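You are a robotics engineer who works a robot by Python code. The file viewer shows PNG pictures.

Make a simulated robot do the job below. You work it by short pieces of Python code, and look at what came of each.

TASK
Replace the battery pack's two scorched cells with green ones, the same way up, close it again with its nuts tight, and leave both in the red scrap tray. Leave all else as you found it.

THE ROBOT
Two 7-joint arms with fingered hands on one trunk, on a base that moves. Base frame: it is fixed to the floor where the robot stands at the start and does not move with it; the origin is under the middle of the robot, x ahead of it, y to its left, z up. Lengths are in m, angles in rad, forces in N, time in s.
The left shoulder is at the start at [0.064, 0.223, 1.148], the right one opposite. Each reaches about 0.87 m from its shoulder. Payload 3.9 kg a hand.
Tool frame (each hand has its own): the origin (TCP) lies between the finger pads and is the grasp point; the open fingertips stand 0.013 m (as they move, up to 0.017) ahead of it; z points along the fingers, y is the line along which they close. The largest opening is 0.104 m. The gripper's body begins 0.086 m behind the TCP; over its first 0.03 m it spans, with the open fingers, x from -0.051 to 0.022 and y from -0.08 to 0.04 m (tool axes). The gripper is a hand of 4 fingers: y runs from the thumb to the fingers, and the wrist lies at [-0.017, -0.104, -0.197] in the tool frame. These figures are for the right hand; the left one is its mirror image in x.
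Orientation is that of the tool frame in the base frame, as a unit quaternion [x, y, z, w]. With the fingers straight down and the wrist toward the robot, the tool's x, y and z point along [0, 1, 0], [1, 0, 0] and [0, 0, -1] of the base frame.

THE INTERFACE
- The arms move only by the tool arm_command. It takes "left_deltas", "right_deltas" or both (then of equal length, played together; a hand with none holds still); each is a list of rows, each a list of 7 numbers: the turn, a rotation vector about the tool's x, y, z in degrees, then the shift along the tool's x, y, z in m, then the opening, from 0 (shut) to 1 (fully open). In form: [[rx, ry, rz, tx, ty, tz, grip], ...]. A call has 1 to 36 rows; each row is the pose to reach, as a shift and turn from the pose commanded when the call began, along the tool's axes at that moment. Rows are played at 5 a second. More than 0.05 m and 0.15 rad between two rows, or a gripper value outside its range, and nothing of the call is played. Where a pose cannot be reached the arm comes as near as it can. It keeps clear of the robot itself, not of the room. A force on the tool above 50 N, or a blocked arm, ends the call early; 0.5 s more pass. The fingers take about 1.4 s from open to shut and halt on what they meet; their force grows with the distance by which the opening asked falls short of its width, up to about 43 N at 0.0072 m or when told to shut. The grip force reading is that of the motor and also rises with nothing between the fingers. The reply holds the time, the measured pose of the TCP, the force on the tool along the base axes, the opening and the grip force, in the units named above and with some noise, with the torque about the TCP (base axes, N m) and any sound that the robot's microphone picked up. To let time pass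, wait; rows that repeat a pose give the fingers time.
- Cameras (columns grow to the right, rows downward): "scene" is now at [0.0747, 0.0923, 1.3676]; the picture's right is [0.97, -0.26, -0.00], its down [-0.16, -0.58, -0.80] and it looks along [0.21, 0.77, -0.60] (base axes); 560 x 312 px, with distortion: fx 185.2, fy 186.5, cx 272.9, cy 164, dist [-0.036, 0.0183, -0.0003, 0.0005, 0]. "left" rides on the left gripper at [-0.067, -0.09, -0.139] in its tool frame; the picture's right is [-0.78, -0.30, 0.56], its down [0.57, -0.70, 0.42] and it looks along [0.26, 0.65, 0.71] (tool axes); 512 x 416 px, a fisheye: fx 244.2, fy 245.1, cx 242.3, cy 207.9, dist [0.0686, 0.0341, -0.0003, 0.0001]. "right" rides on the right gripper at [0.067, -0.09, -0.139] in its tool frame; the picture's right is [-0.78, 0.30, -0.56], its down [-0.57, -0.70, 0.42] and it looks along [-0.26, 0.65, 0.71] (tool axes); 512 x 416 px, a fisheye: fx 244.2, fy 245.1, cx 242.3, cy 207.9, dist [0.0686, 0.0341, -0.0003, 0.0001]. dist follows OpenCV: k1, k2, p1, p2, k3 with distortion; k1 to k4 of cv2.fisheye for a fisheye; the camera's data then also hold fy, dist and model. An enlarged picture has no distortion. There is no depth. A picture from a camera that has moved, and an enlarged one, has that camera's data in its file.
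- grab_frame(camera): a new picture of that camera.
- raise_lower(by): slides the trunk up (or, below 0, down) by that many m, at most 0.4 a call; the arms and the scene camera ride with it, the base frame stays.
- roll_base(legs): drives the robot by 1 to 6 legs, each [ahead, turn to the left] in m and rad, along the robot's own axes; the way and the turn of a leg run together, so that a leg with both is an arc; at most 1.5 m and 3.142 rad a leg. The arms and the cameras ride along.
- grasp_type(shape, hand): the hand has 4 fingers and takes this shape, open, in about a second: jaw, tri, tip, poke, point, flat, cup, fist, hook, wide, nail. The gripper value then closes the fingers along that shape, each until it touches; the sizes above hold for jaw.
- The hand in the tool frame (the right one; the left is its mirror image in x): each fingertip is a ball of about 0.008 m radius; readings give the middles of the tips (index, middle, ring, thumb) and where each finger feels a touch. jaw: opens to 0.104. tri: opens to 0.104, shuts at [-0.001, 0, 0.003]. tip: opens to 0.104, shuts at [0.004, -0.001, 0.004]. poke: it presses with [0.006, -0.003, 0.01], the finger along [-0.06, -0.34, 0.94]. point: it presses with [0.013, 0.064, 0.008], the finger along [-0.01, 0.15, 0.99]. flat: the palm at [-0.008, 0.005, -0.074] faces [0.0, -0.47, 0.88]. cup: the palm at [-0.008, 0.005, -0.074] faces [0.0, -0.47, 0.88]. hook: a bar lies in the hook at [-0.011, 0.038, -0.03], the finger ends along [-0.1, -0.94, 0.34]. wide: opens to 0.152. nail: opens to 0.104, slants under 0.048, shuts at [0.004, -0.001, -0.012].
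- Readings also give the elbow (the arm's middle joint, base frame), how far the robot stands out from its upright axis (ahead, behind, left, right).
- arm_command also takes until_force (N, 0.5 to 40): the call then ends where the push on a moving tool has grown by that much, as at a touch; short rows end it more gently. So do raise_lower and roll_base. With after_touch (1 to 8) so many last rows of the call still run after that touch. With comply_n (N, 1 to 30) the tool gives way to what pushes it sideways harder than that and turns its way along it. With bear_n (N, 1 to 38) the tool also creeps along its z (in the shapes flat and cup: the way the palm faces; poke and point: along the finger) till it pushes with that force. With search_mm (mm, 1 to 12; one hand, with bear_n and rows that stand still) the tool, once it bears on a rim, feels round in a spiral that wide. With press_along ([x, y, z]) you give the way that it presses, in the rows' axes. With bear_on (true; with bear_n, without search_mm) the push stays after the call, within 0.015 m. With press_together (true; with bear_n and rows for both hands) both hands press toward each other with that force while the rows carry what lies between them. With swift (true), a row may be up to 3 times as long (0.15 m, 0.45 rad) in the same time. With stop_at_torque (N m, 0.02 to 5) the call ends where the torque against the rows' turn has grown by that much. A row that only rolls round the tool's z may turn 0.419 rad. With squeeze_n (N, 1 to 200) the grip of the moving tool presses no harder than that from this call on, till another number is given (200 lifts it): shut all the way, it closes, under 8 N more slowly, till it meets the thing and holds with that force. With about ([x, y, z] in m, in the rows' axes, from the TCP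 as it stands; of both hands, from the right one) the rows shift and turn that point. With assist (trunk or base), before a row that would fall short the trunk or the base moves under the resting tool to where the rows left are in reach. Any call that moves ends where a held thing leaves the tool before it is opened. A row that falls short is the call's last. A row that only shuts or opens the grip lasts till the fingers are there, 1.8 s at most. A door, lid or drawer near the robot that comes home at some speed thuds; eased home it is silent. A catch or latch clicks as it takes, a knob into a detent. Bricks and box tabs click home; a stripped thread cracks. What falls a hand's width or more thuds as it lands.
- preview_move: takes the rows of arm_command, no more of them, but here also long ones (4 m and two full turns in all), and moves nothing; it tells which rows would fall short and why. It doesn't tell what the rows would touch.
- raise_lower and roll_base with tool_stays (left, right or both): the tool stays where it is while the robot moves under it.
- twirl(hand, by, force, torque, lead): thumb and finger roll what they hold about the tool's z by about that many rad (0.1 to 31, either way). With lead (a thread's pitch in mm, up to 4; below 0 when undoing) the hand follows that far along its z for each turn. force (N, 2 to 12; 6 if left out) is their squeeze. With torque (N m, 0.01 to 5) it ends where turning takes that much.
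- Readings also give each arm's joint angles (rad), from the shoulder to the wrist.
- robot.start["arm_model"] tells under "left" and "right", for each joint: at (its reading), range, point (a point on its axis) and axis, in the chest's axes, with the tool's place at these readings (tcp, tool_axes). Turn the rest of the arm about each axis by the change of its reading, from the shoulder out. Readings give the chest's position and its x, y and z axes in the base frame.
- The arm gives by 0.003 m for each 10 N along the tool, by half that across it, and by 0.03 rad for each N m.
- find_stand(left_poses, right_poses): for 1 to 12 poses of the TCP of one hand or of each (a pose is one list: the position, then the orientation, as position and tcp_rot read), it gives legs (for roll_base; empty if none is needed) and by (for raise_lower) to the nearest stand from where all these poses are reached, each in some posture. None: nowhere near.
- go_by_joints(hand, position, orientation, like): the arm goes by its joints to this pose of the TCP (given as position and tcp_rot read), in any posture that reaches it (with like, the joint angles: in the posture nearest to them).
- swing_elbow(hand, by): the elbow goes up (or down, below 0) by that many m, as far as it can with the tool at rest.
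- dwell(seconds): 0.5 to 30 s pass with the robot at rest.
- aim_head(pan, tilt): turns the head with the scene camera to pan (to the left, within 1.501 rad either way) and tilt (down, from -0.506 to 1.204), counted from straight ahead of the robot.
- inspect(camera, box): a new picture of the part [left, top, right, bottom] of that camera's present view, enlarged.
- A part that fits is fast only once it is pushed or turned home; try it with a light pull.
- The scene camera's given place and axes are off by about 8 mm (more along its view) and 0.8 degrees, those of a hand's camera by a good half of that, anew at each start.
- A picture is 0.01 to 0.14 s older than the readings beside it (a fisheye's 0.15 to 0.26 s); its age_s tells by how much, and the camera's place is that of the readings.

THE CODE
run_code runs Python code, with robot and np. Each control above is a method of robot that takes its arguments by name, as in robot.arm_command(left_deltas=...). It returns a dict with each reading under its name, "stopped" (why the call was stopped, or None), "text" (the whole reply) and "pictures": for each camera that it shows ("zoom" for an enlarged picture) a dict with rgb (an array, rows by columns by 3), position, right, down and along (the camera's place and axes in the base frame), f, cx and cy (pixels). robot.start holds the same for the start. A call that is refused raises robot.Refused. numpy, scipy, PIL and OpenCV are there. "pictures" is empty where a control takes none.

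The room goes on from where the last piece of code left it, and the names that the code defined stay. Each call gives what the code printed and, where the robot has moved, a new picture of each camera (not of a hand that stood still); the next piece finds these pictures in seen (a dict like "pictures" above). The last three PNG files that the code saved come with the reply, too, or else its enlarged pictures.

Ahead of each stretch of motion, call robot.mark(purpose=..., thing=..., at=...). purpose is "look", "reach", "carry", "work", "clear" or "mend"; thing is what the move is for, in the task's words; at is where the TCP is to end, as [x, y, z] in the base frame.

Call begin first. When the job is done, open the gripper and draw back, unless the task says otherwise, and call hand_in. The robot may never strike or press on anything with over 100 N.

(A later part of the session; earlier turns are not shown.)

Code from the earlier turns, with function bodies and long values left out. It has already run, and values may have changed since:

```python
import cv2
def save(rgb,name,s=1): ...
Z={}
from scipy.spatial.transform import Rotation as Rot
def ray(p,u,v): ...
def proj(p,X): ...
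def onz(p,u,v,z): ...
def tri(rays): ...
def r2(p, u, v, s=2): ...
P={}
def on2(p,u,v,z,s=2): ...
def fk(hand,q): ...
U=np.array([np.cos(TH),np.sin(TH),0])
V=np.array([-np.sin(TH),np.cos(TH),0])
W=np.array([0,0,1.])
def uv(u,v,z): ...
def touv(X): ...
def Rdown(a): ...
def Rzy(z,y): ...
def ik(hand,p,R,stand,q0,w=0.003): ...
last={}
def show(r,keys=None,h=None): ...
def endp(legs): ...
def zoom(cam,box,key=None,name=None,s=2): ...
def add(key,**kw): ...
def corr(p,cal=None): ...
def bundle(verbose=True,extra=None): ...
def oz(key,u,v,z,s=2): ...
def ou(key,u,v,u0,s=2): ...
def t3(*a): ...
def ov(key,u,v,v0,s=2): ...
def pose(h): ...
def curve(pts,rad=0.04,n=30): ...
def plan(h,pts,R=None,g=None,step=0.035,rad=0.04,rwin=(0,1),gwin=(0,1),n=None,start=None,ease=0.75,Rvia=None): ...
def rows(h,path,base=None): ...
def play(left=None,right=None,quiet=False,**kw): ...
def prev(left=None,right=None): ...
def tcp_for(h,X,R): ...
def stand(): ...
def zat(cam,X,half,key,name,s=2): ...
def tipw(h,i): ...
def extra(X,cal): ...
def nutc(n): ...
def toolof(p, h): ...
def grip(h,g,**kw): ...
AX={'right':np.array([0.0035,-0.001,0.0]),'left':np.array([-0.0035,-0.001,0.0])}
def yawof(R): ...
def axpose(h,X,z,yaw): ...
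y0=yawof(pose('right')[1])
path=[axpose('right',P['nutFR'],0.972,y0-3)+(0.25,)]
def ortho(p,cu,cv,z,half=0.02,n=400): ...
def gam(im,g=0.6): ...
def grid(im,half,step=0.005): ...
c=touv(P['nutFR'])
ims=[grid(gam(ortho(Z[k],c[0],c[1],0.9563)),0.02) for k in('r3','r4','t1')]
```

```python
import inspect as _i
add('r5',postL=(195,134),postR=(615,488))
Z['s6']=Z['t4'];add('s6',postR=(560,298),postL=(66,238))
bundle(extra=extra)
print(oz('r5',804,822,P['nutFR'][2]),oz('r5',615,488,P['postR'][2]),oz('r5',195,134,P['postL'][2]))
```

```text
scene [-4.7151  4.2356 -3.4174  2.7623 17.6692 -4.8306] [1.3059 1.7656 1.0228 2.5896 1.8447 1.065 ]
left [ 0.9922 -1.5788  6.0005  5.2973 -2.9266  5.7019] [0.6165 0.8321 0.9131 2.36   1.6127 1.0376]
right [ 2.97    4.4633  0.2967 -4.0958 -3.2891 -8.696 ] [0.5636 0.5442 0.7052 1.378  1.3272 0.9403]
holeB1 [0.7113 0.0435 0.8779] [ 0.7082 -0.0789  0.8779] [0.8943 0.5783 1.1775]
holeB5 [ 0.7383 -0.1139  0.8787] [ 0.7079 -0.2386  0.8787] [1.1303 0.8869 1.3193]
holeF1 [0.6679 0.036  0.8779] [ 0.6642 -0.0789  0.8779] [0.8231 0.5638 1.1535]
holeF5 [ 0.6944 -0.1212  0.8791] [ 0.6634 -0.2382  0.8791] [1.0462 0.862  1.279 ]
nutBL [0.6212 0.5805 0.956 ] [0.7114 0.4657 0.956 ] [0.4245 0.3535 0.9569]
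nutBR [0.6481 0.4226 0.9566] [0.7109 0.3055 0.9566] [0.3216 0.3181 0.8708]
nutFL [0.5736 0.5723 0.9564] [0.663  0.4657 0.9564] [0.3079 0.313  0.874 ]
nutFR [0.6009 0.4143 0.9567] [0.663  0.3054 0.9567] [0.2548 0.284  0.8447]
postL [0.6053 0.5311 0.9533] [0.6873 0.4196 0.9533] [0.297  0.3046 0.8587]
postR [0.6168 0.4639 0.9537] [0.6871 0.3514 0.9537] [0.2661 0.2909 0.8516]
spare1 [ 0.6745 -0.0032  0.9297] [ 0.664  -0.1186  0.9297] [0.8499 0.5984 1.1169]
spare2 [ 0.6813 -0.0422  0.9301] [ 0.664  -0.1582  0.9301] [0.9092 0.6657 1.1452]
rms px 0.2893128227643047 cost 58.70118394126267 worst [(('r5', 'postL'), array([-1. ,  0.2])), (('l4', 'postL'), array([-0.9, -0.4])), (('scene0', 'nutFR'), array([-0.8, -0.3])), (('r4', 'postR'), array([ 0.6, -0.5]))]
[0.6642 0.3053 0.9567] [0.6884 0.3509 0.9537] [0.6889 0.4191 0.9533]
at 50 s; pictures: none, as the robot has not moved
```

```python
P['nutFR']=uv(0.6637,0.3056,0.9565)
p,R=axpose('right',P['nutFR'],0.958,6)
robot.mark(purpose='work',thing='front right nut',at=list(p))
r=play(right=plan('right',[p],R,0.32,n=3))
r=grip('right',0.0,squeeze_n=5)
def rollrows(total,g,dz=0,n=None):
    n=n or int(np.ceil(abs(total)/23.9))
    return [[0,0,-total*i/n,0,0,-dz*i/n,g] for i in range(1,n+1)]
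print(robot.preview_move(right_deltas=rollrows(143,0))['text'])
```

```text
time_s: 51.4
right_position: [0.6025, 0.412, 0.9577]
right_tcp_rot: [0.6, 0.8, -0.001, -0.001]
right_ft_force: [-0.2, -0.1, -0.2]
right_wrist_torque: [0.03, -0.02, 0.0]
right_gripper_width: 0.0335
right_gripper_force: 0.0
right_shape: tip
right_fingertips: [[0.009, 0.0238, 0.0041], [-0.0105, -0.0038, -0.0444], [-0.0301, -0.0061, -0.0537], [-0.0002, -0.0247, 0.0028]]
right_joint angles: [0.723, 0.511, -1.073, 2.044, 0.278, -1.604, 1.253]
right joints allow a turn about the tool's z of: [0.524, -4.189]
right uvz [0.6641 0.3028 0.9577] err mm [-0.9355  0.5772 -0.3   ] rot err deg [0.0055 0.162  0.4053] stopped None
time_s: 52.6
right_position: [0.6023, 0.4114, 0.9579]
right_tcp_rot: [0.6, 0.8, 0.0, -0.002]
right_ft_force: [0.0, 0.5, 1.4]
right_mean force: [0.37, -0.02, 1.17]
right_wrist_torque: [-0.08, 0.05, 0.03]
right_gripper_width: 0.011
right_gripper_force: 3.5
right_shape: tip
right_fingertips: [[0.0084, 0.0168, 0.0052], [-0.0105, -0.0038, -0.0444], [-0.0301, -0.0061, -0.0537], [-0.0014, -0.014, 0.0041]]
right_touch: [-, -, -, [0.0003, -0.0104, 0.0043]]
right_joint angles: [0.723, 0.511, -1.072, 2.047, 0.278, -1.606, 1.253]
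right joints allow a turn about the tool's z of: [0.524, -4.189]
every row is in reach
right fingertips at the last pose, as now bent (base frame): [[0.584, 0.41, 0.953], [0.611, 0.42, 1.003], [0.62, 0.437, 1.012], [0.616, 0.407, 0.955]]
at 53 s; pictures: scene, right
```

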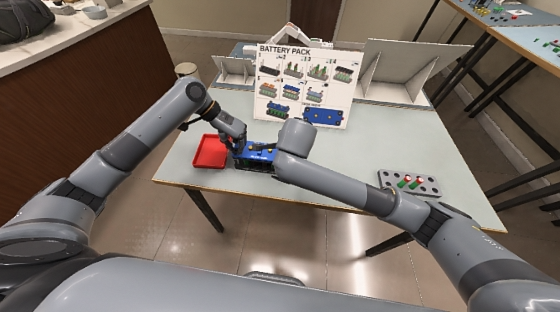

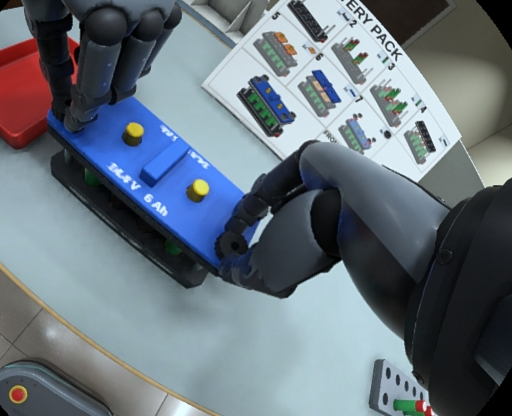

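```python
a=zoom('right',[190,200,275,285],'t1')
r=robot.arm_command(right_deltas=rollrows(130,0,dz=0.0004),about=[0.0035,0.0,0.0],stop_at_torque=0.5)
show(r)
b=zoom('right',[190,200,275,285],'t2')
save(np.hstack([gam(a['rgb']),gam(b['rgb'])]),'z0.png',1.4)
```

```text
time_s: 54.4
left_position: [0.5758, 0.5727, 0.9583]
left_tcp_rot: [0.996, 0.085, -0.001, -0.002]
left_ft_force: [0.6, 0.1, 0.6]
left_wrist_torque: [0.02, 0.02, -0.01]
left_gripper_width: 0.0034
left_gripper_force: 2.9
left_shape: tip
left_fingertips: [[-0.0077, 0.0128, 0.0052], [0.011, -0.0037, -0.0527], [0.0292, -0.0056, -0.0589], [0.0016, -0.0154, 0.0042]]
left_touch: [[-0.0068, 0.01, 0.0054], -, -, [0.0019, -0.0118, 0.004]]
left_joint angles: [0.433, 0.899, -0.344, 1.916, 1.559, -1.484, -0.878]
right_position: [0.6035, 0.4173, 0.9603]
right_tcp_rot: [-0.469, 0.883, 0.0, 0.0]
right_ft_force: [1.0, 0.2, 0.5]
right_wrist_torque: [-0.03, -0.05, -0.03]
right_gripper_width: 0.0118
right_gripper_force: 4.8
right_shape: tip
right_fingertips: [[0.0074, 0.0134, 0.0037], [-0.0111, -0.0021, -0.0562], [-0.0293, -0.0056, -0.0619], [-0.0019, -0.0148, 0.0027]]
right_touch: [[0.0074, 0.0108, 0.0041], -, -, [-0.0011, -0.011, 0.0037]]
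right_joint angles: [1.117, 0.515, -0.986, 1.466, 1.822, -1.517, -1.293]
right joints allow a turn about the tool's z of: [3.84, -1.92]
robot x, y, heading: [0.1097, 0.2966, 0.179]
chest position: [0.1117, 0.2945, 1.2453]
head pan, tilt: [0.15, 0.951]
at 54 s; pictures: scene, right, z0.png
```

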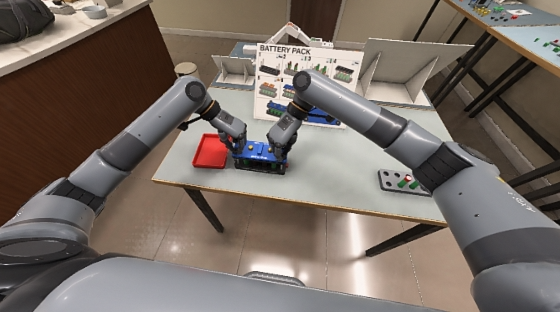

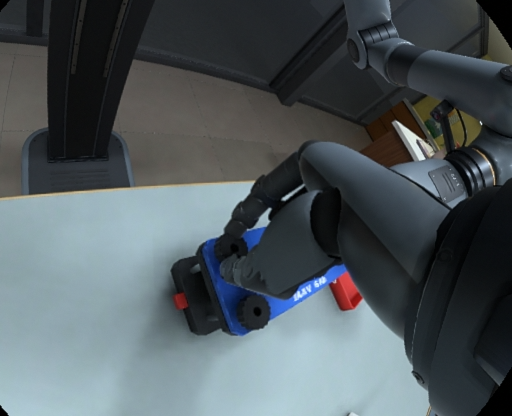

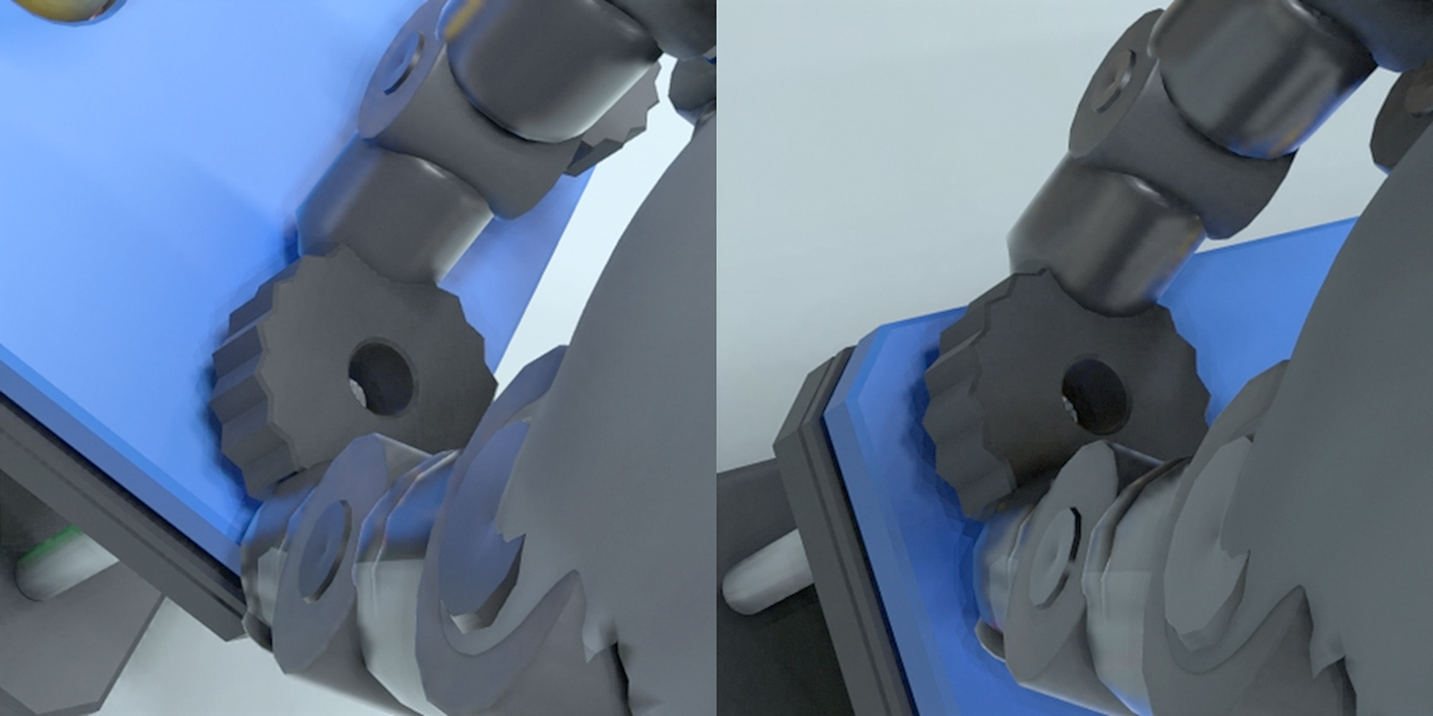

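```python
a=zoom('right',[185,215,305,335],'m0','z0.png')
def strokes(n,start,lo,hi,gopen=0.32,dz=0.0,z0=0.0,sign=1):
    # rows relative to the present commanded pose (yaw=start), about the nut's axis
    out=[];cur=start;z=z0
    def row(y,z,g): return [0,0,-(y-start),0,0,-z,g]
    a_,b_=(lo,hi) if sign>0 else (hi,lo)
    for k in range(n):
        out.append(row(cur,z if k else 0,gopen))
        m=int(np.ceil(abs(cur-a_)/23.95))
        for i in range(1,m+1): out.append(row(cur+(a_-cur)*i/m,z,gopen))
        out.append(row(a_,z,0))
        m=int(np.ceil(abs(b_-a_)/23.95))
        for i in range(1,m+1): out.append(row(a_+(b_-a_)*i/m,z+dz*i/m,0))
        z+=dz;cur=b_
    return out
rw=strokes(2,136,6,149,dz=0.0003)
r=robot.arm_command(right_deltas=rw,about=[0.0035,0.0,0.0],stop_at_torque=0.5)
show(r,h='right')
b=zoom('right',[175,215,295,335],'m1','z1.png')
```

```text
time_s: 63.9
right_position: [0.6016, 0.4178, 0.9604]
right_tcp_rot: [-0.567, 0.824, 0.003, -0.001]
right_ft_force: [-0.1, -1.0, 9.0]
right_wrist_torque: [-0.08, 0.25, -0.07]
right_gripper_width: 0.013
right_gripper_force: 5.3
right_shape: tip
right_fingertips: [[0.0084, 0.0135, 0.0048], [-0.0122, -0.0036, -0.0546], [-0.0294, -0.0052, -0.0629], [-0.0019, -0.0148, 0.0027]]
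right_joint angles: [1.178, 0.447, -1.018, 1.353, 1.868, -1.641, -1.503]
right joints allow a turn about the tool's z of: [3.142, -1.745]
at 64 s; pictures: scene, right, z0.png, z1.png
```

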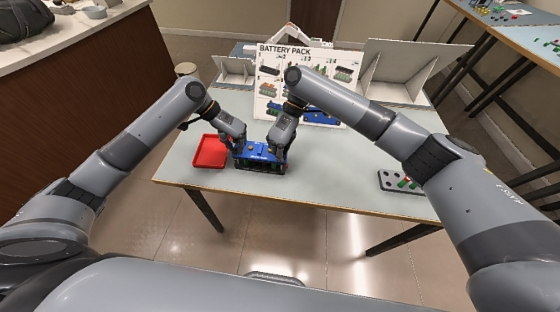

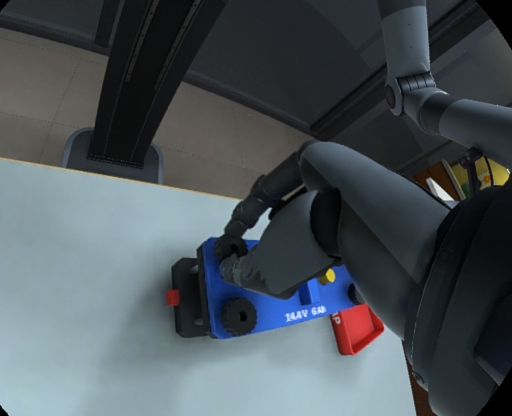

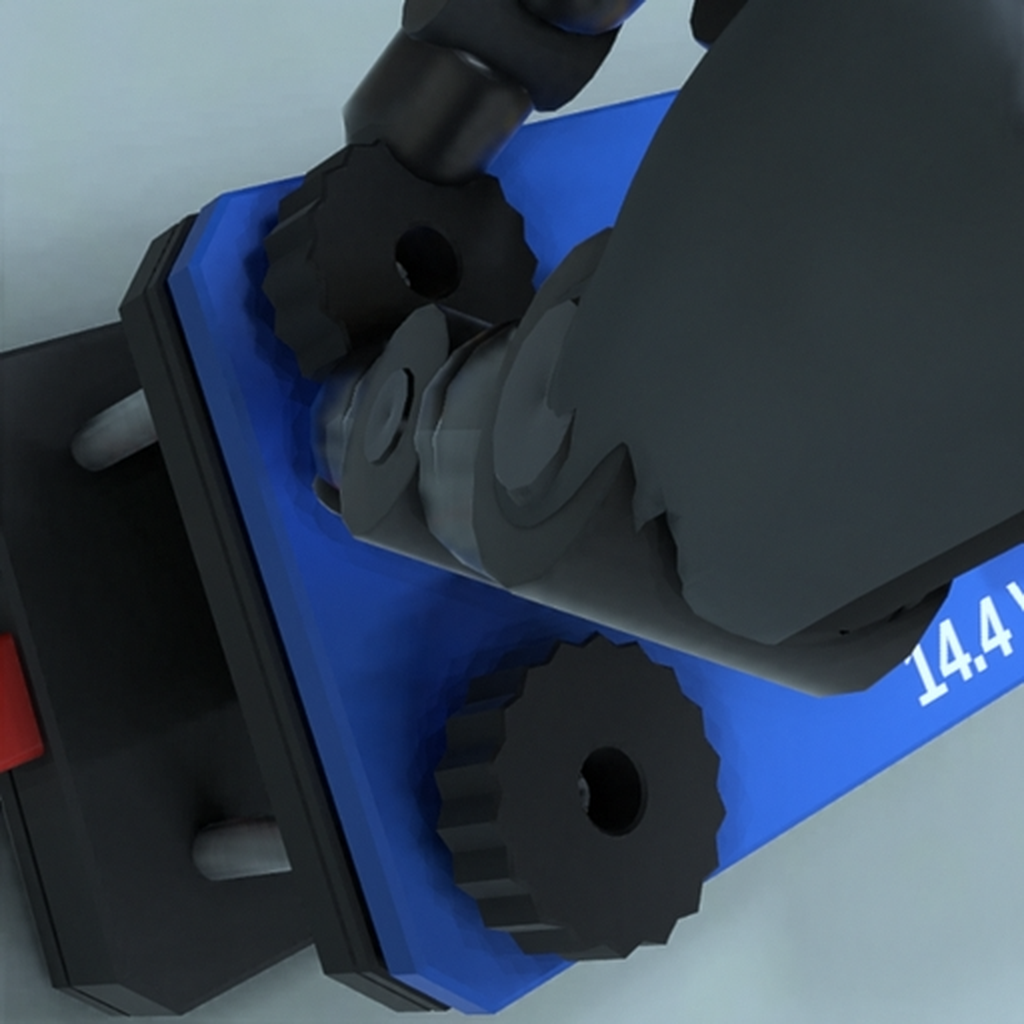

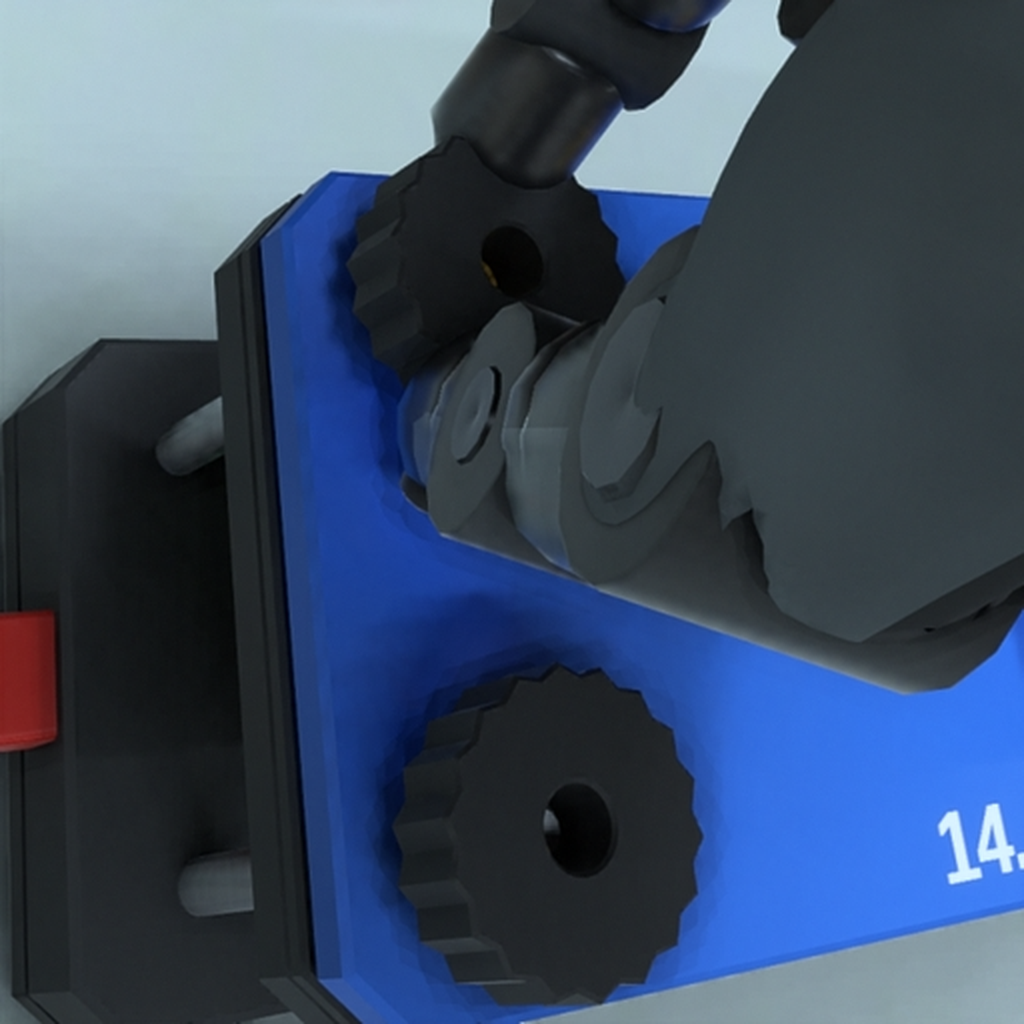

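```python
def rise(key,f,b,dv=(-0.048,0)):
    B=oz(key,*b,0.9565);T=B[:2]+np.array(dv)
    o,d=r2(corr(Z[key]),*f);o=touv(o);d=touv(d)
    t=((T-o[:2])@d[:2])/(d[:2]@d[:2]);X=o+d*t
    return B,X,(X[:2]-T)*1000
print(rise('m0',(428,262),(614,790)));print(rise('m1',(513,259),(581,829)))
print(touv(toolof(Z['m0'],'right')[0]),touv(toolof(Z['m1'],'right')[0]))
zat('scene',P['nutFR'],22,'t4','z1.png');
```

```text
(array([0.7117, 0.3075, 0.9565]), array([0.6631, 0.3074, 0.9543]), array([-0.5067, -0.1172]))
(array([0.7113, 0.3041, 0.9565]), array([0.663 , 0.304 , 0.9575]), array([-0.2523, -0.126 ]))
[0.6647 0.3076 0.9598] [0.6638 0.3067 0.9601]
at 64 s; pictures: z1.png
```

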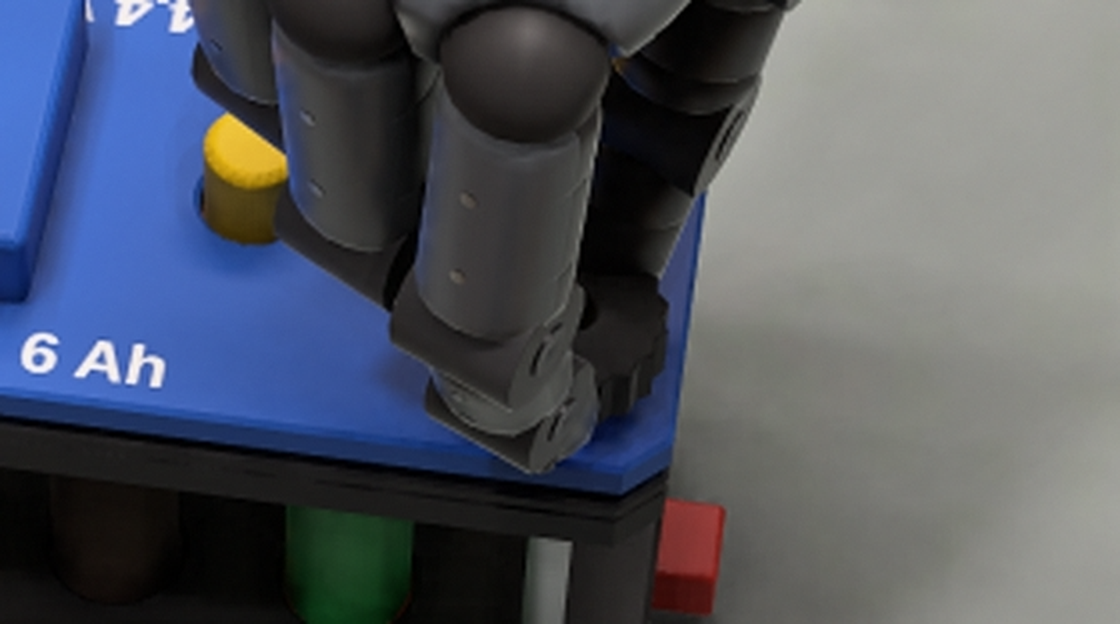

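```python
c=touv(P['nutFR'])
ims=[]
for k in('r4','m0','m1'):
    ims.append(grid(gam(ortho(Z[k],c[0]-0.004,c[1]-0.004,0.9425,half=0.025,n=500)),0.025))
save(np.hstack(ims),'z0.png')
for k,f in(('r4',(312,719)),('m0',(428,262)),('m1',(513,259))):
    o,d=r2(corr(Z[k]),*f);d=touv(d);print(k,oz(k,*f,0.9425),d[:2]/-d[2])
```

```text
r4 [0.6673 0.3113 0.9425] [0.31   0.5023]
m0 [0.6611 0.3163 0.9425] [-0.1728  0.747 ]
m1 [0.6578 0.3144 0.9425] [-0.3458  0.6923]
at 64 s; pictures: z0.png
```

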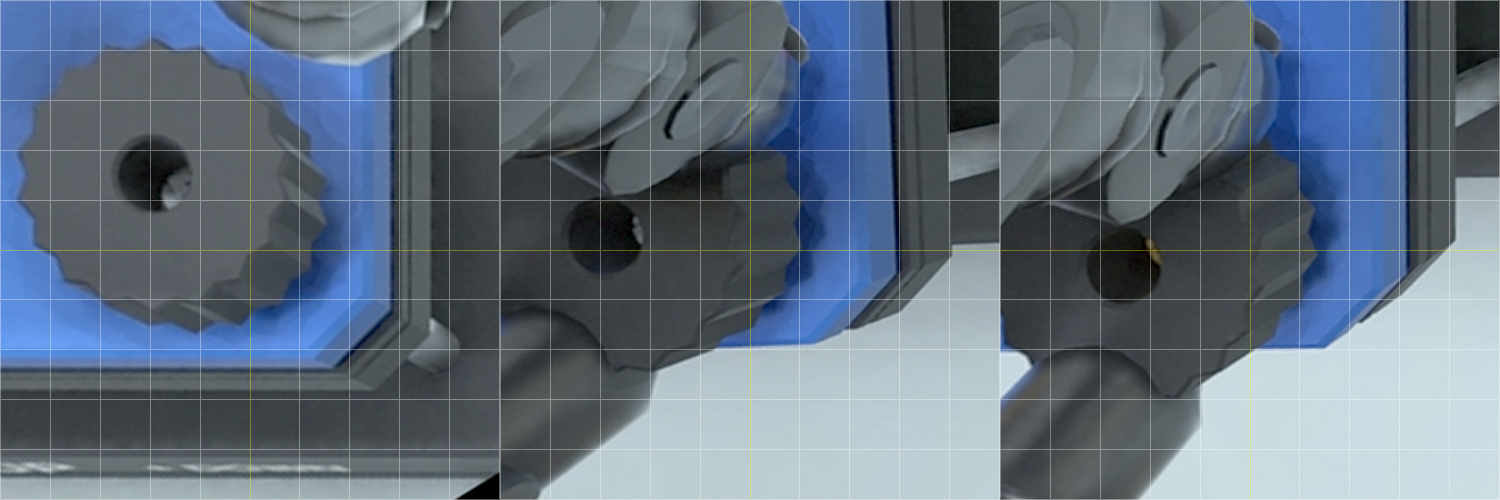

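```python
robot.mark(purpose='work',thing='front left nut',at=last['left_position'])
a=zoom('left',[205,215,290,300],'t1')
tot=0
for k in range(3):
    r=robot.arm_command(left_deltas=[[0,0,-2.5,0,0,0,0],[0,0,-5,0,0,0,0]],about=[-0.003,-0.001,0],squeeze_n=8,stop_at_torque=0.4)
    tot+=5
    print(tot,r['left_wrist_torque'],r['left_ft_force'],r['left_gripper_force'],r['left_gripper_width'],r['left_fingertips'][0],r['left_fingertips'][3],r['stopped'],'| R',r['right_ft_force'],r['right_wrist_torque'])
show(r,h='left')
b=zoom('left',[205,215,290,300],'t2')
save(np.hstack([gam(a['rgb']),gam(b['rgb'])]),'z0.png',1.4)
```

```text
5 [-0.03, -0.02, -0.01] [-0.6, -0.1, -0.7] 3.5 0.0033 [-0.0077, 0.0128, 0.0052] [0.0029, -0.0153, 0.0043] None | R [0.3, -0.7, 0.6] [0.0, 0.01, -0.03]
10 [-0.01, 0.0, -0.08] [-1.2, -1.7, -2.1] 7.7 0.0036 [-0.0077, 0.0128, 0.0052] [0.0048, -0.0141, 0.0031] None | R [-0.5, 0.4, 0.3] [-0.01, -0.01, 0.0]
15 [0.0, 0.0, -0.07] [-0.5, -0.4, -2.6] 7.8 0.0016 [-0.0082, 0.0107, 0.0055] [0.0052, -0.0143, 0.0032] None | R [1.1, 0.2, -0.4] [0.06, 0.01, 0.0]
time_s: 66.7
left_position: [0.5755, 0.5727, 0.9588]
left_tcp_rot: [0.977, 0.211, -0.001, 0.0]
left_ft_force: [-0.5, -0.4, -2.6]
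left_wrist_torque: [0.0, 0.0, -0.07]
left_gripper_width: 0.0016
left_gripper_force: 7.8
left_shape: tip
left_fingertips: [[-0.0082, 0.0107, 0.0055], [0.0116, -0.0014, -0.057], [0.0299, -0.0047, -0.0645], [0.0052, -0.0143, 0.0032]]
left_touch: [[-0.0063, 0.0099, 0.0051], -, -, [0.0034, -0.0123, 0.0021]]
left_joint angles: [0.337, 0.923, -0.309, 2.025, 1.433, -1.36, -0.63]
left joints allow a turn about the tool's z of: [2.793, -2.094]
at 67 s; pictures: scene, left, z0.png
```

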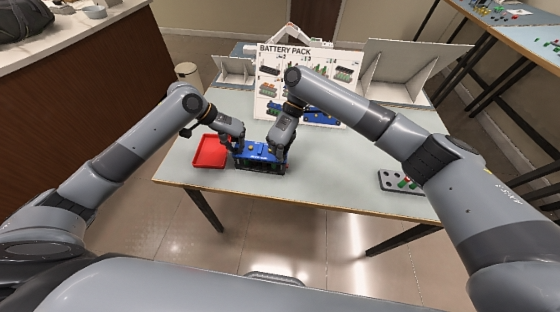

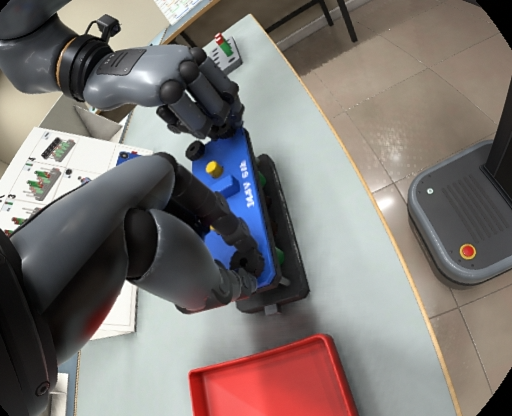

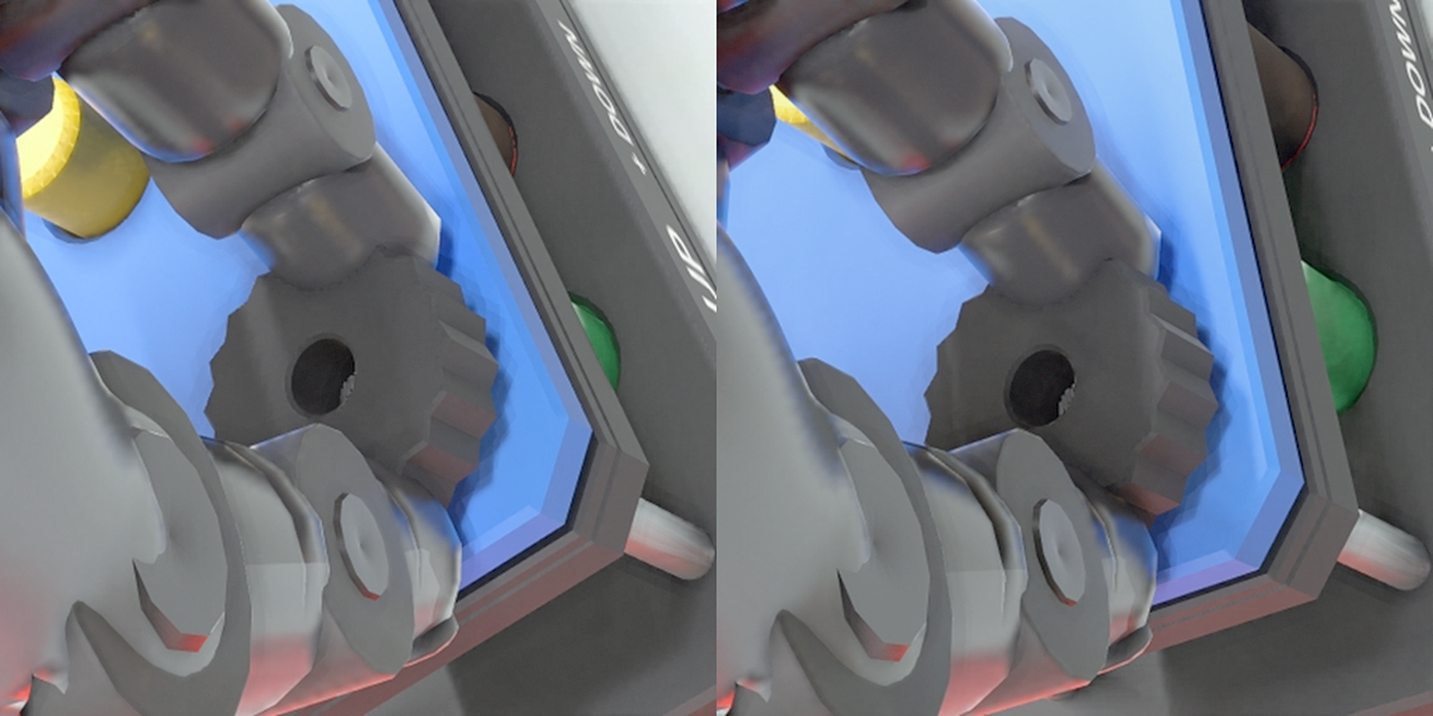

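```python
for ang in (20,):
    r=robot.arm_command(left_deltas=[[0,0,-ang*i/3,0,0,0,0] for i in(1,2,3)],about=[-0.003,-0.001,0],stop_at_torque=0.4)
    print(r['left_wrist_torque'],r['left_ft_force'],r['left_gripper_force'],r['left_gripper_width'],r['left_fingertips'][0],r['left_fingertips'][3],r['stopped'],'| R',r['right_ft_force'],r['right_wrist_torque'])
c=zoom('left',[205,215,290,300],'t3')
r=robot.arm_command(left_deltas=[[0,0,-49*i/4,0,0,0,0] for i in(1,2,3,4)],about=[-0.003,-0.001,0],stop_at_torque=0.4)
show(r,h='left')
d=zoom('left',[205,215,290,300],'t4')
save(np.hstack([gam(b['rgb']),gam(c['rgb']),gam(d['rgb'])]),'z0.png',1.1)
```

```text
[-0.04, 0.01, -0.08] [0.3, -0.6, -3.2] 8.3 0.0015 [-0.0082, 0.0107, 0.0055] [0.0043, -0.0138, 0.0045] None | R [0.7, 0.3, 0.0] [0.0, 0.01, -0.01]
time_s: 68.8
left_position: [0.5743, 0.5742, 0.9587]
left_tcp_rot: [0.685, 0.729, -0.002, -0.002]
left_ft_force: [1.0, -0.2, -1.5]
left_wrist_torque: [0.02, -0.06, -0.05]
left_gripper_width: 0.0033
left_gripper_force: 4.4
left_shape: tip
left_fingertips: [[-0.0083, 0.0133, 0.0063], [0.0107, -0.0021, -0.056], [0.0301, -0.005, -0.0634], [0.0016, -0.0138, 0.0035]]
left_touch: [[-0.0068, 0.0113, 0.0057], -, -, [0.0016, -0.0124, 0.0041]]
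left_joint angles: [0.147, 0.785, -0.442, 2.292, 0.4, -1.424, 0.712]
left joints allow a turn about the tool's z of: [4.014, -0.873]
at 69 s; pictures: scene, left, z0.png
```

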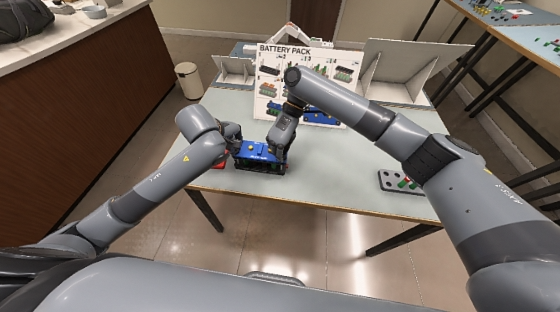

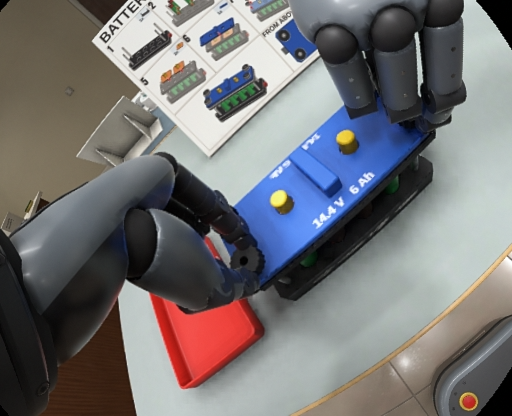

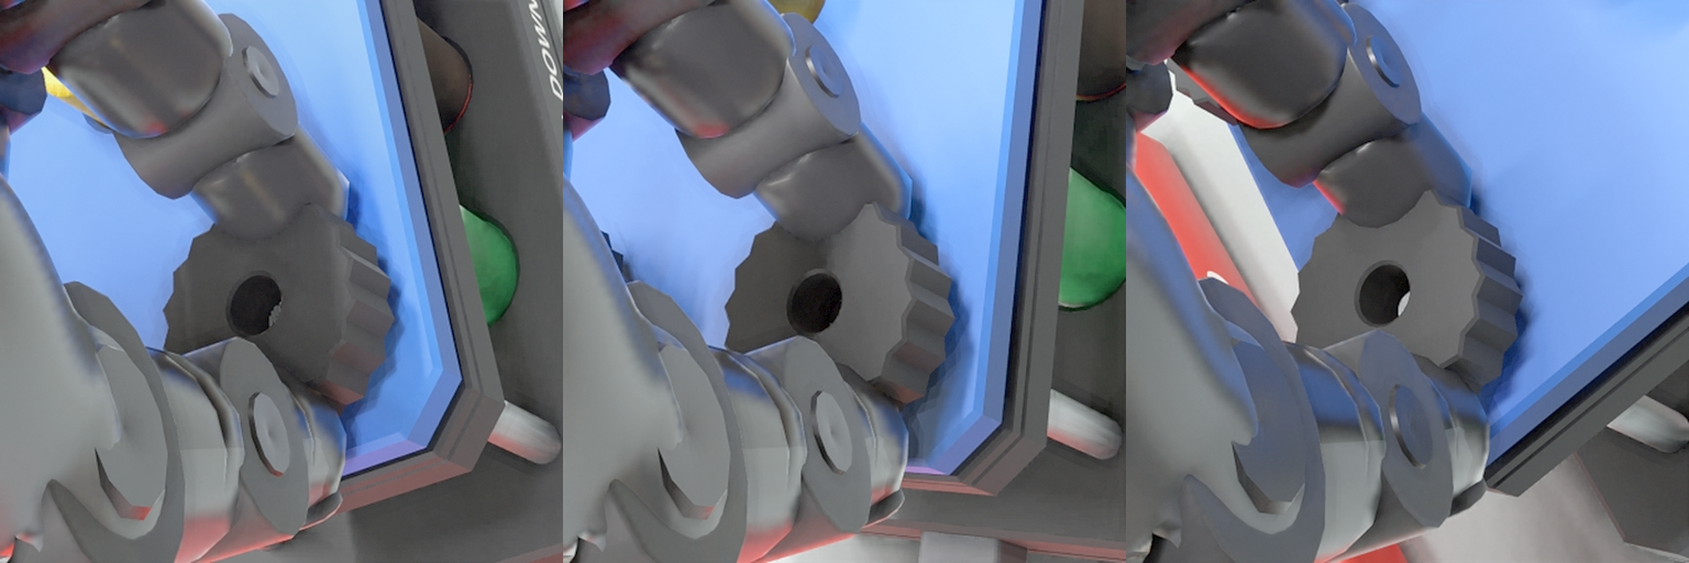

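```python
AXT={'right':np.array([0.0035,0.0,0]),'left':np.array([-0.003,-0.001,0])}
def about_rows(h,rw):
    out=[]
    for x in rw:
        R=Rot.from_rotvec(np.radians(x[:3])).as_matrix();t=AXT[h]-R@AXT[h]+np.array(x[3:6])
        out.append([float(v) for v in list(x[:3])+list(t)+[x[6]]])
    return out
def brief(r,hs=('left','right')):
    last.update({k:v for k,v in r.items() if k not in('pictures','text')})
    for h in hs:
        p,R=pose(h)
        print(r['time_s'],h,'axis',touv(p+R@AXT[h]),'yaw %.1f'%yawof(R),'F',r[h+'_ft_force'],r.get(h+'_mean force',''),'T',r[h+'_wrist_torque'],'w',r[h+'_gripper_width'],'gf',r[h+'_gripper_force'],'tips',r[h+'_fingertips'][0],r[h+'_fingertips'][3])
    if r['stopped']: print('STOPPED',r['stopped'])
    for l in r['text'].split('\n'):
        if any(w in l.lower() for w in('sound','heard','click','thud','crack','short')): print(l)
robot.mark(purpose='work',thing='front nuts',at=last['right_position'])
for k in range(2):
    rr=about_rows('right',strokes(2,149,6,149,dz=0.00035));rl=about_rows('left',strokes(2,-6,-149,-6,dz=0.00025))
    r=robot.arm_command(left_deltas=rl,right_deltas=rr,squeeze_n=4)
    brief(r)
    if r['stopped']: break
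a=zoom('right',[175,205,295,325],'m2');b=zoom('left',[195,205,315,325],'m3')
save(np.hstack([gam(b['rgb']),gam(a['rgb'])]),'z0.png',1.5)
```

```text
79.2 left axis [0.6627 0.4667 0.9593] yaw -6.2 F [2.5, -1.1, -1.6]  T [-0.01, -0.03, -0.04] w 0.0164 gf 3.9 tips [-0.0082, 0.0162, 0.0048] [0.0004, -0.0188, 0.0026]
79.2 right axis [0.6632 0.3057 0.9596] yaw 149.2 F [-1.4, 2.3, 1.2]  T [-0.02, 0.02, -0.03] w 0.022 gf 4.3 tips [0.0081, 0.0179, 0.0041] [0.0006, -0.0194, 0.0033]
89.4 left axis [0.6626 0.4668 0.9593] yaw -6.2 F [2.5, -0.6, 0.1]  T [-0.02, 0.01, -0.03] w 0.0227 gf 3.5 tips [-0.008, 0.0166, 0.004] [-0.0012, -0.0195, 0.0038]
89.4 right axis [0.6621 0.3058 0.9608] yaw 149.1 F [-2.8, 1.1, -0.2]  T [-0.02, 0.0, -0.06] w 0.0214 gf 4.0 tips [0.0081, 0.0167, 0.0045] [0.0006, -0.0194, 0.0033]
at 89 s; pictures: scene, right, left, z0.png
```

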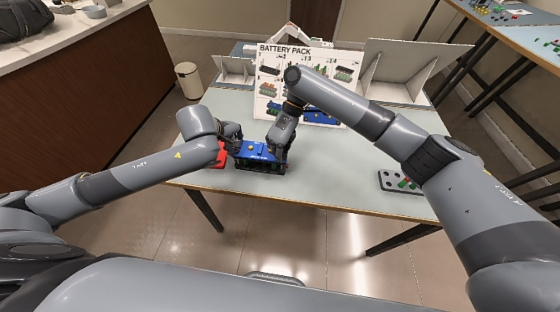

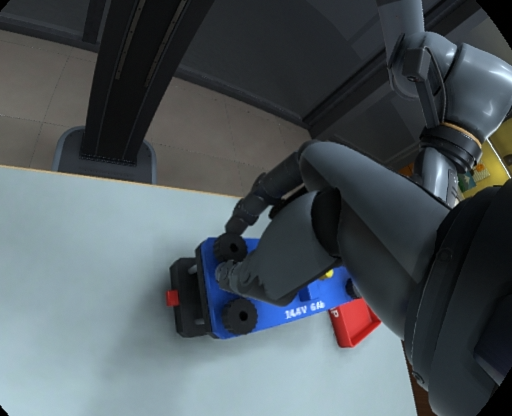

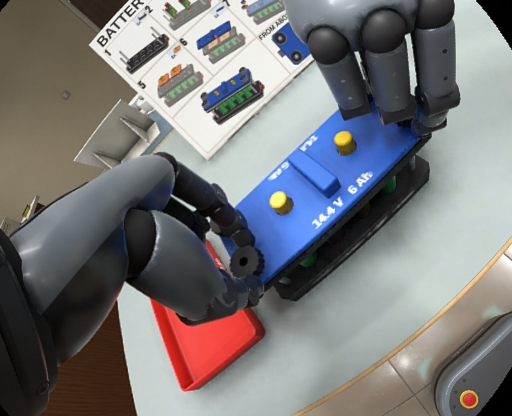

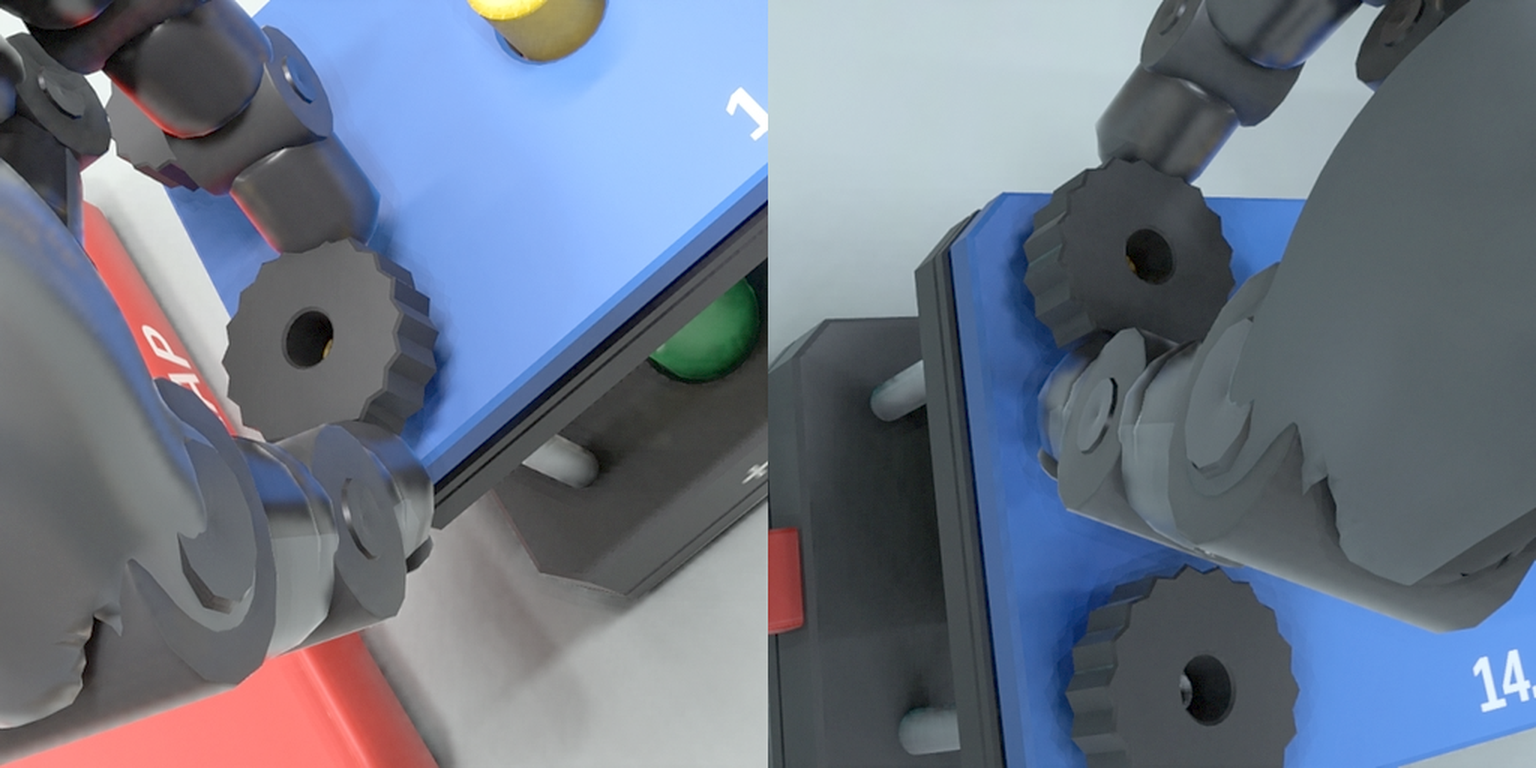

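```python
def nutrise(key,hole,edge,side):
    # edge: a pixel on the lid's lower edge; side: ('v',-0.014) etc = offset of that edge from the stud
    ax=0 if side[0]=='u' else 1
    E=oz(key,*edge,0.9365);stud=E[ax]-side[1]
    o,d=r2(corr(Z[key]),*hole);o=touv(o);d=touv(d)
    X=o+d*(stud-o[ax])/d[ax];return X,(X[2]-0.9565)*1000
k=2/1.5
print(nutrise('m2',(381*k,256*k),((962-768)*k,300*k),('v',-0.014)))
print(nutrise('m1',(513,259),(268,300),('v',-0.014)))
print(nutrise('m3',(310*k,339*k),(500*k,412*k),('u',-0.014)))
ims=[]
c=touv(P['nutFR']);ims.append(grid(gam(ortho(Z['m2'],c[0]-0.004,c[1]-0.004,0.9425,half=0.025,n=500)),0.025))
c=touv(P['nutFL']);ims.append(grid(gam(ortho(Z['m3'],c[0]-0.004,c[1]+0.004,0.9425,half=0.025,n=500)),0.025))
save(np.hstack(ims),'z0.png')
for k_,f in(('m2',(381*k,256*k)),('m3',(310*k,339*k))):
    o,d=r2(corr(Z[k_]),*f);d=touv(d);print(k_,oz(k_,*f,0.9425),d[:2]/-d[2])
```

```text
(array([0.6633, 0.3047, 0.9589]), np.float64(2.4021568157212014))
(array([0.6633, 0.3034, 0.9583]), np.float64(1.8481022497067734))
(array([0.6653, 0.4691, 0.9542]), np.float64(-2.2873650880470553))
m2 [0.6577 0.3159 0.9425] [-0.3409  0.6819]
m3 [0.6729 0.4738 0.9425] [0.654  0.4084]
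at 89 s; pictures: z0.png
```

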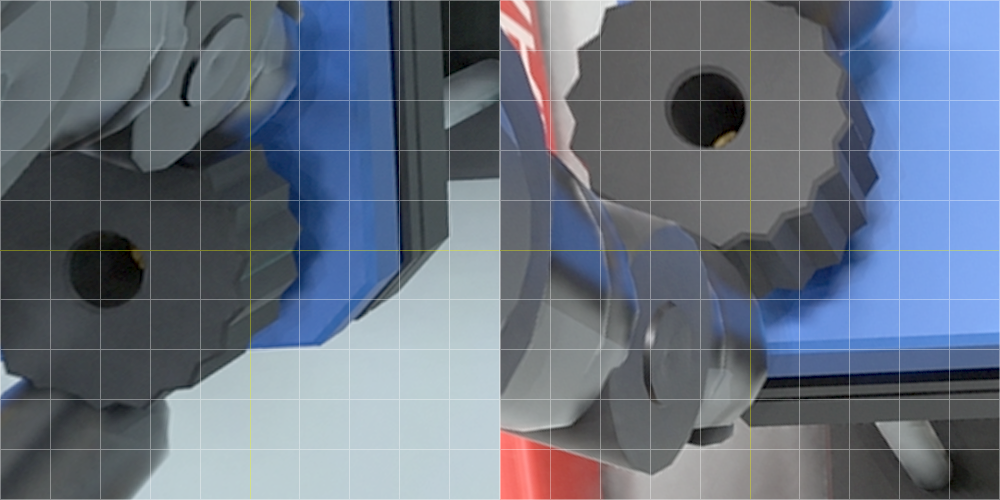

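```python
PULL={'left':0.0,'right':0.0};TURN={'left':1.8,'right':3.05}
RNG={'right':(6,149),'left':(-149,-6)}
def undo_stroke(hs,pull,dz=0.0004):
    a={}
    for h in hs:
        lo,hi=RNG[h]
        rw=strokes(1,hi,lo,hi,dz=dz,z0=-PULL[h])
        z=-PULL[h]+dz
        pl=0.002 if h in pull else 0.0
        if pull: rw+=[[0,0,0,0,0,-(z+pl),0]]*3
        PULL[h]=pl;TURN[h]+=(hi-lo)/360
        a[h+'_deltas']=about_rows(h,rw)
    r=robot.arm_command(**a);brief(r,hs);print(TURN);return r
r=undo_stroke(['left','right'],[])
for i in range(3):
    r=undo_stroke(['left','right'],['right'])
    if r['stopped'] or r['right_mean force'][2]>-1.5: break
a=zoom('right',[175,205,295,325],'m2');b=zoom('left',[195,205,315,325],'m3')
save(np.hstack([gam(b['rgb']),gam(a['rgb'])]),'z0.png',1.5)
```

```text
94.6 left axis [0.6627 0.4666 0.9596] yaw -6.2 F [1.9, -1.6, 1.3]  T [-0.02, 0.0, 0.01] w 0.0164 gf 4.2 tips [-0.0082, 0.0154, 0.0052] [0.0, -0.0191, 0.0025]
94.6 right axis [0.6623 0.3059 0.9616] yaw 149.4 F [-2.3, 2.6, 0.2]  T [0.0, 0.0, -0.04] w 0.0214 gf 4.3 tips [0.0081, 0.0167, 0.0045] [-0.0002, -0.0187, 0.0024]
{'left': 2.1972222222222224, 'right': 3.447222222222222}
100.3 left axis [0.6626 0.4665 0.9598] yaw -6.1 F [2.0, -3.0, 0.1] [0.57, -1.34, 0.8] T [-0.02, 0.01, -0.01] w 0.0195 gf 3.7 tips [-0.0076, 0.0157, 0.0045] [0.0, -0.0191, 0.0025]
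100.3 right axis [0.6636 0.3061 0.963 ] yaw 149.0 F [-2.3, 2.1, -1.1] [-1.66, 1.72, -2.03] T [0.01, 0.02, -0.08] w 0.0196 gf 4.5 tips [0.0078, 0.0173, 0.0041] [-0.0002, -0.0187, 0.0024]
{'left': 2.5944444444444446, 'right': 3.844444444444444}
Traceback (most recent call last):
  File "code43", line 17, in <module>
    r=undo_stroke(['left','right'],['right'])
  File "code43", line 14, in undo_stroke
    r=robot.arm_command(**a);brief(r,hs);print(TURN);return r
Refused: row 2 steps farther than a row can; nothing moved
at 100 s; pictures: scene, left
```

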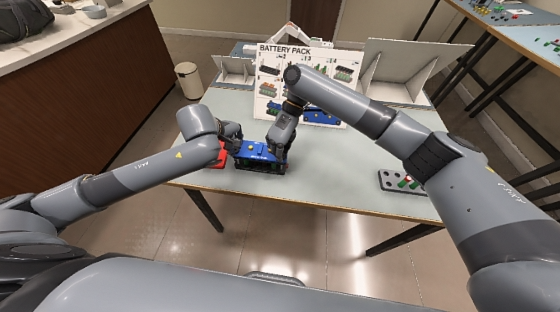

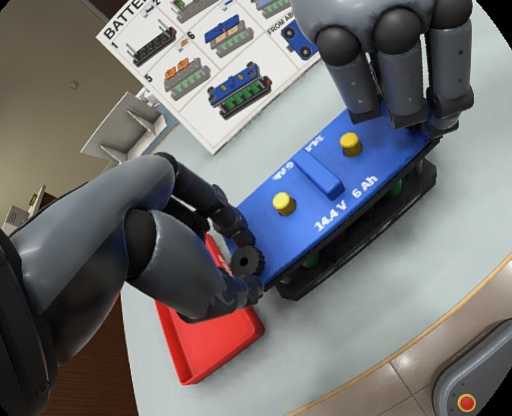

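```python
TURN={'left':2.594,'right':3.844}
def undo_stroke(hs,pull,dz=0.0004,pl0=0.0025):
    a={};newp={}
    anyp=any(PULL[h] for h in hs)
    for h in hs:
        lo,hi=RNG[h]
        rw=strokes(1,hi,lo,hi,dz=dz,z0=-PULL[h])
        rw[0][5]=PULL[h]
        if anyp: rw=[[0,0,0,0,0,PULL[h],0]]+rw
        z=-PULL[h]+dz
        pl=pl0 if h in pull else 0.0
        if pull: rw+=[[0,0,0,0,0,-(z+pl),0]]*3
        newp[h]=pl
        a[h+'_deltas']=about_rows(h,rw)
    r=robot.arm_command(**a)
    for h in hs: PULL[h]=newp[h];TURN[h]+=143/360
    brief(r,hs);print(TURN);return r
for i in range(2):
    r=undo_stroke(['left','right'],['right'])
    if r['stopped'] or r['right_mean force'][2]>-1.2: break
a=zoom('right',[175,205,295,325],'m2');b=zoom('left',[195,205,315,325],'m3')
save(np.hstack([gam(b['rgb']),gam(a['rgb'])]),'z0.png',1.5)
```

```text
106.0 left axis [0.6642 0.4656 0.9616] yaw -6.1 F [2.6, -1.3, 1.1] [2.19, -1.06, 0.01] T [0.0, -0.05, -0.01] w 0.0185 gf 3.8 tips [-0.0087, 0.0165, 0.0045] [0.0006, -0.02, 0.003]
106.0 right axis [0.664  0.3055 0.9634] yaw 149.3 F [-2.3, 1.2, -1.9] [-1.4, 1.21, -2.28] T [0.0, 0.01, -0.01] w 0.0194 gf 4.5 tips [0.0078, 0.018, 0.004] [0.0008, -0.0176, 0.0037]
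{'left': 2.991222222222222, 'right': 4.2412222222222224}
111.6 left axis [0.664  0.4659 0.9618] yaw -6.0 F [0.3, -2.5, -0.2] [1.32, -2.04, 0.09] T [-0.04, -0.02, 0.01] w 0.0215 gf 4.0 tips [-0.0083, 0.0159, 0.0038] [0.0004, -0.02, 0.0021]
111.6 right axis [0.6636 0.3061 0.9639] yaw 149.4 F [-1.7, 1.7, -2.1] [-2.78, 2.11, -2.22] T [0.03, 0.01, 0.01] w 0.0172 gf 4.0 tips [0.0078, 0.0162, 0.0056] [0.0002, -0.0187, 0.0026]
{'left': 3.388444444444444, 'right': 4.638444444444445}
at 112 s; pictures: scene, z0.png
```

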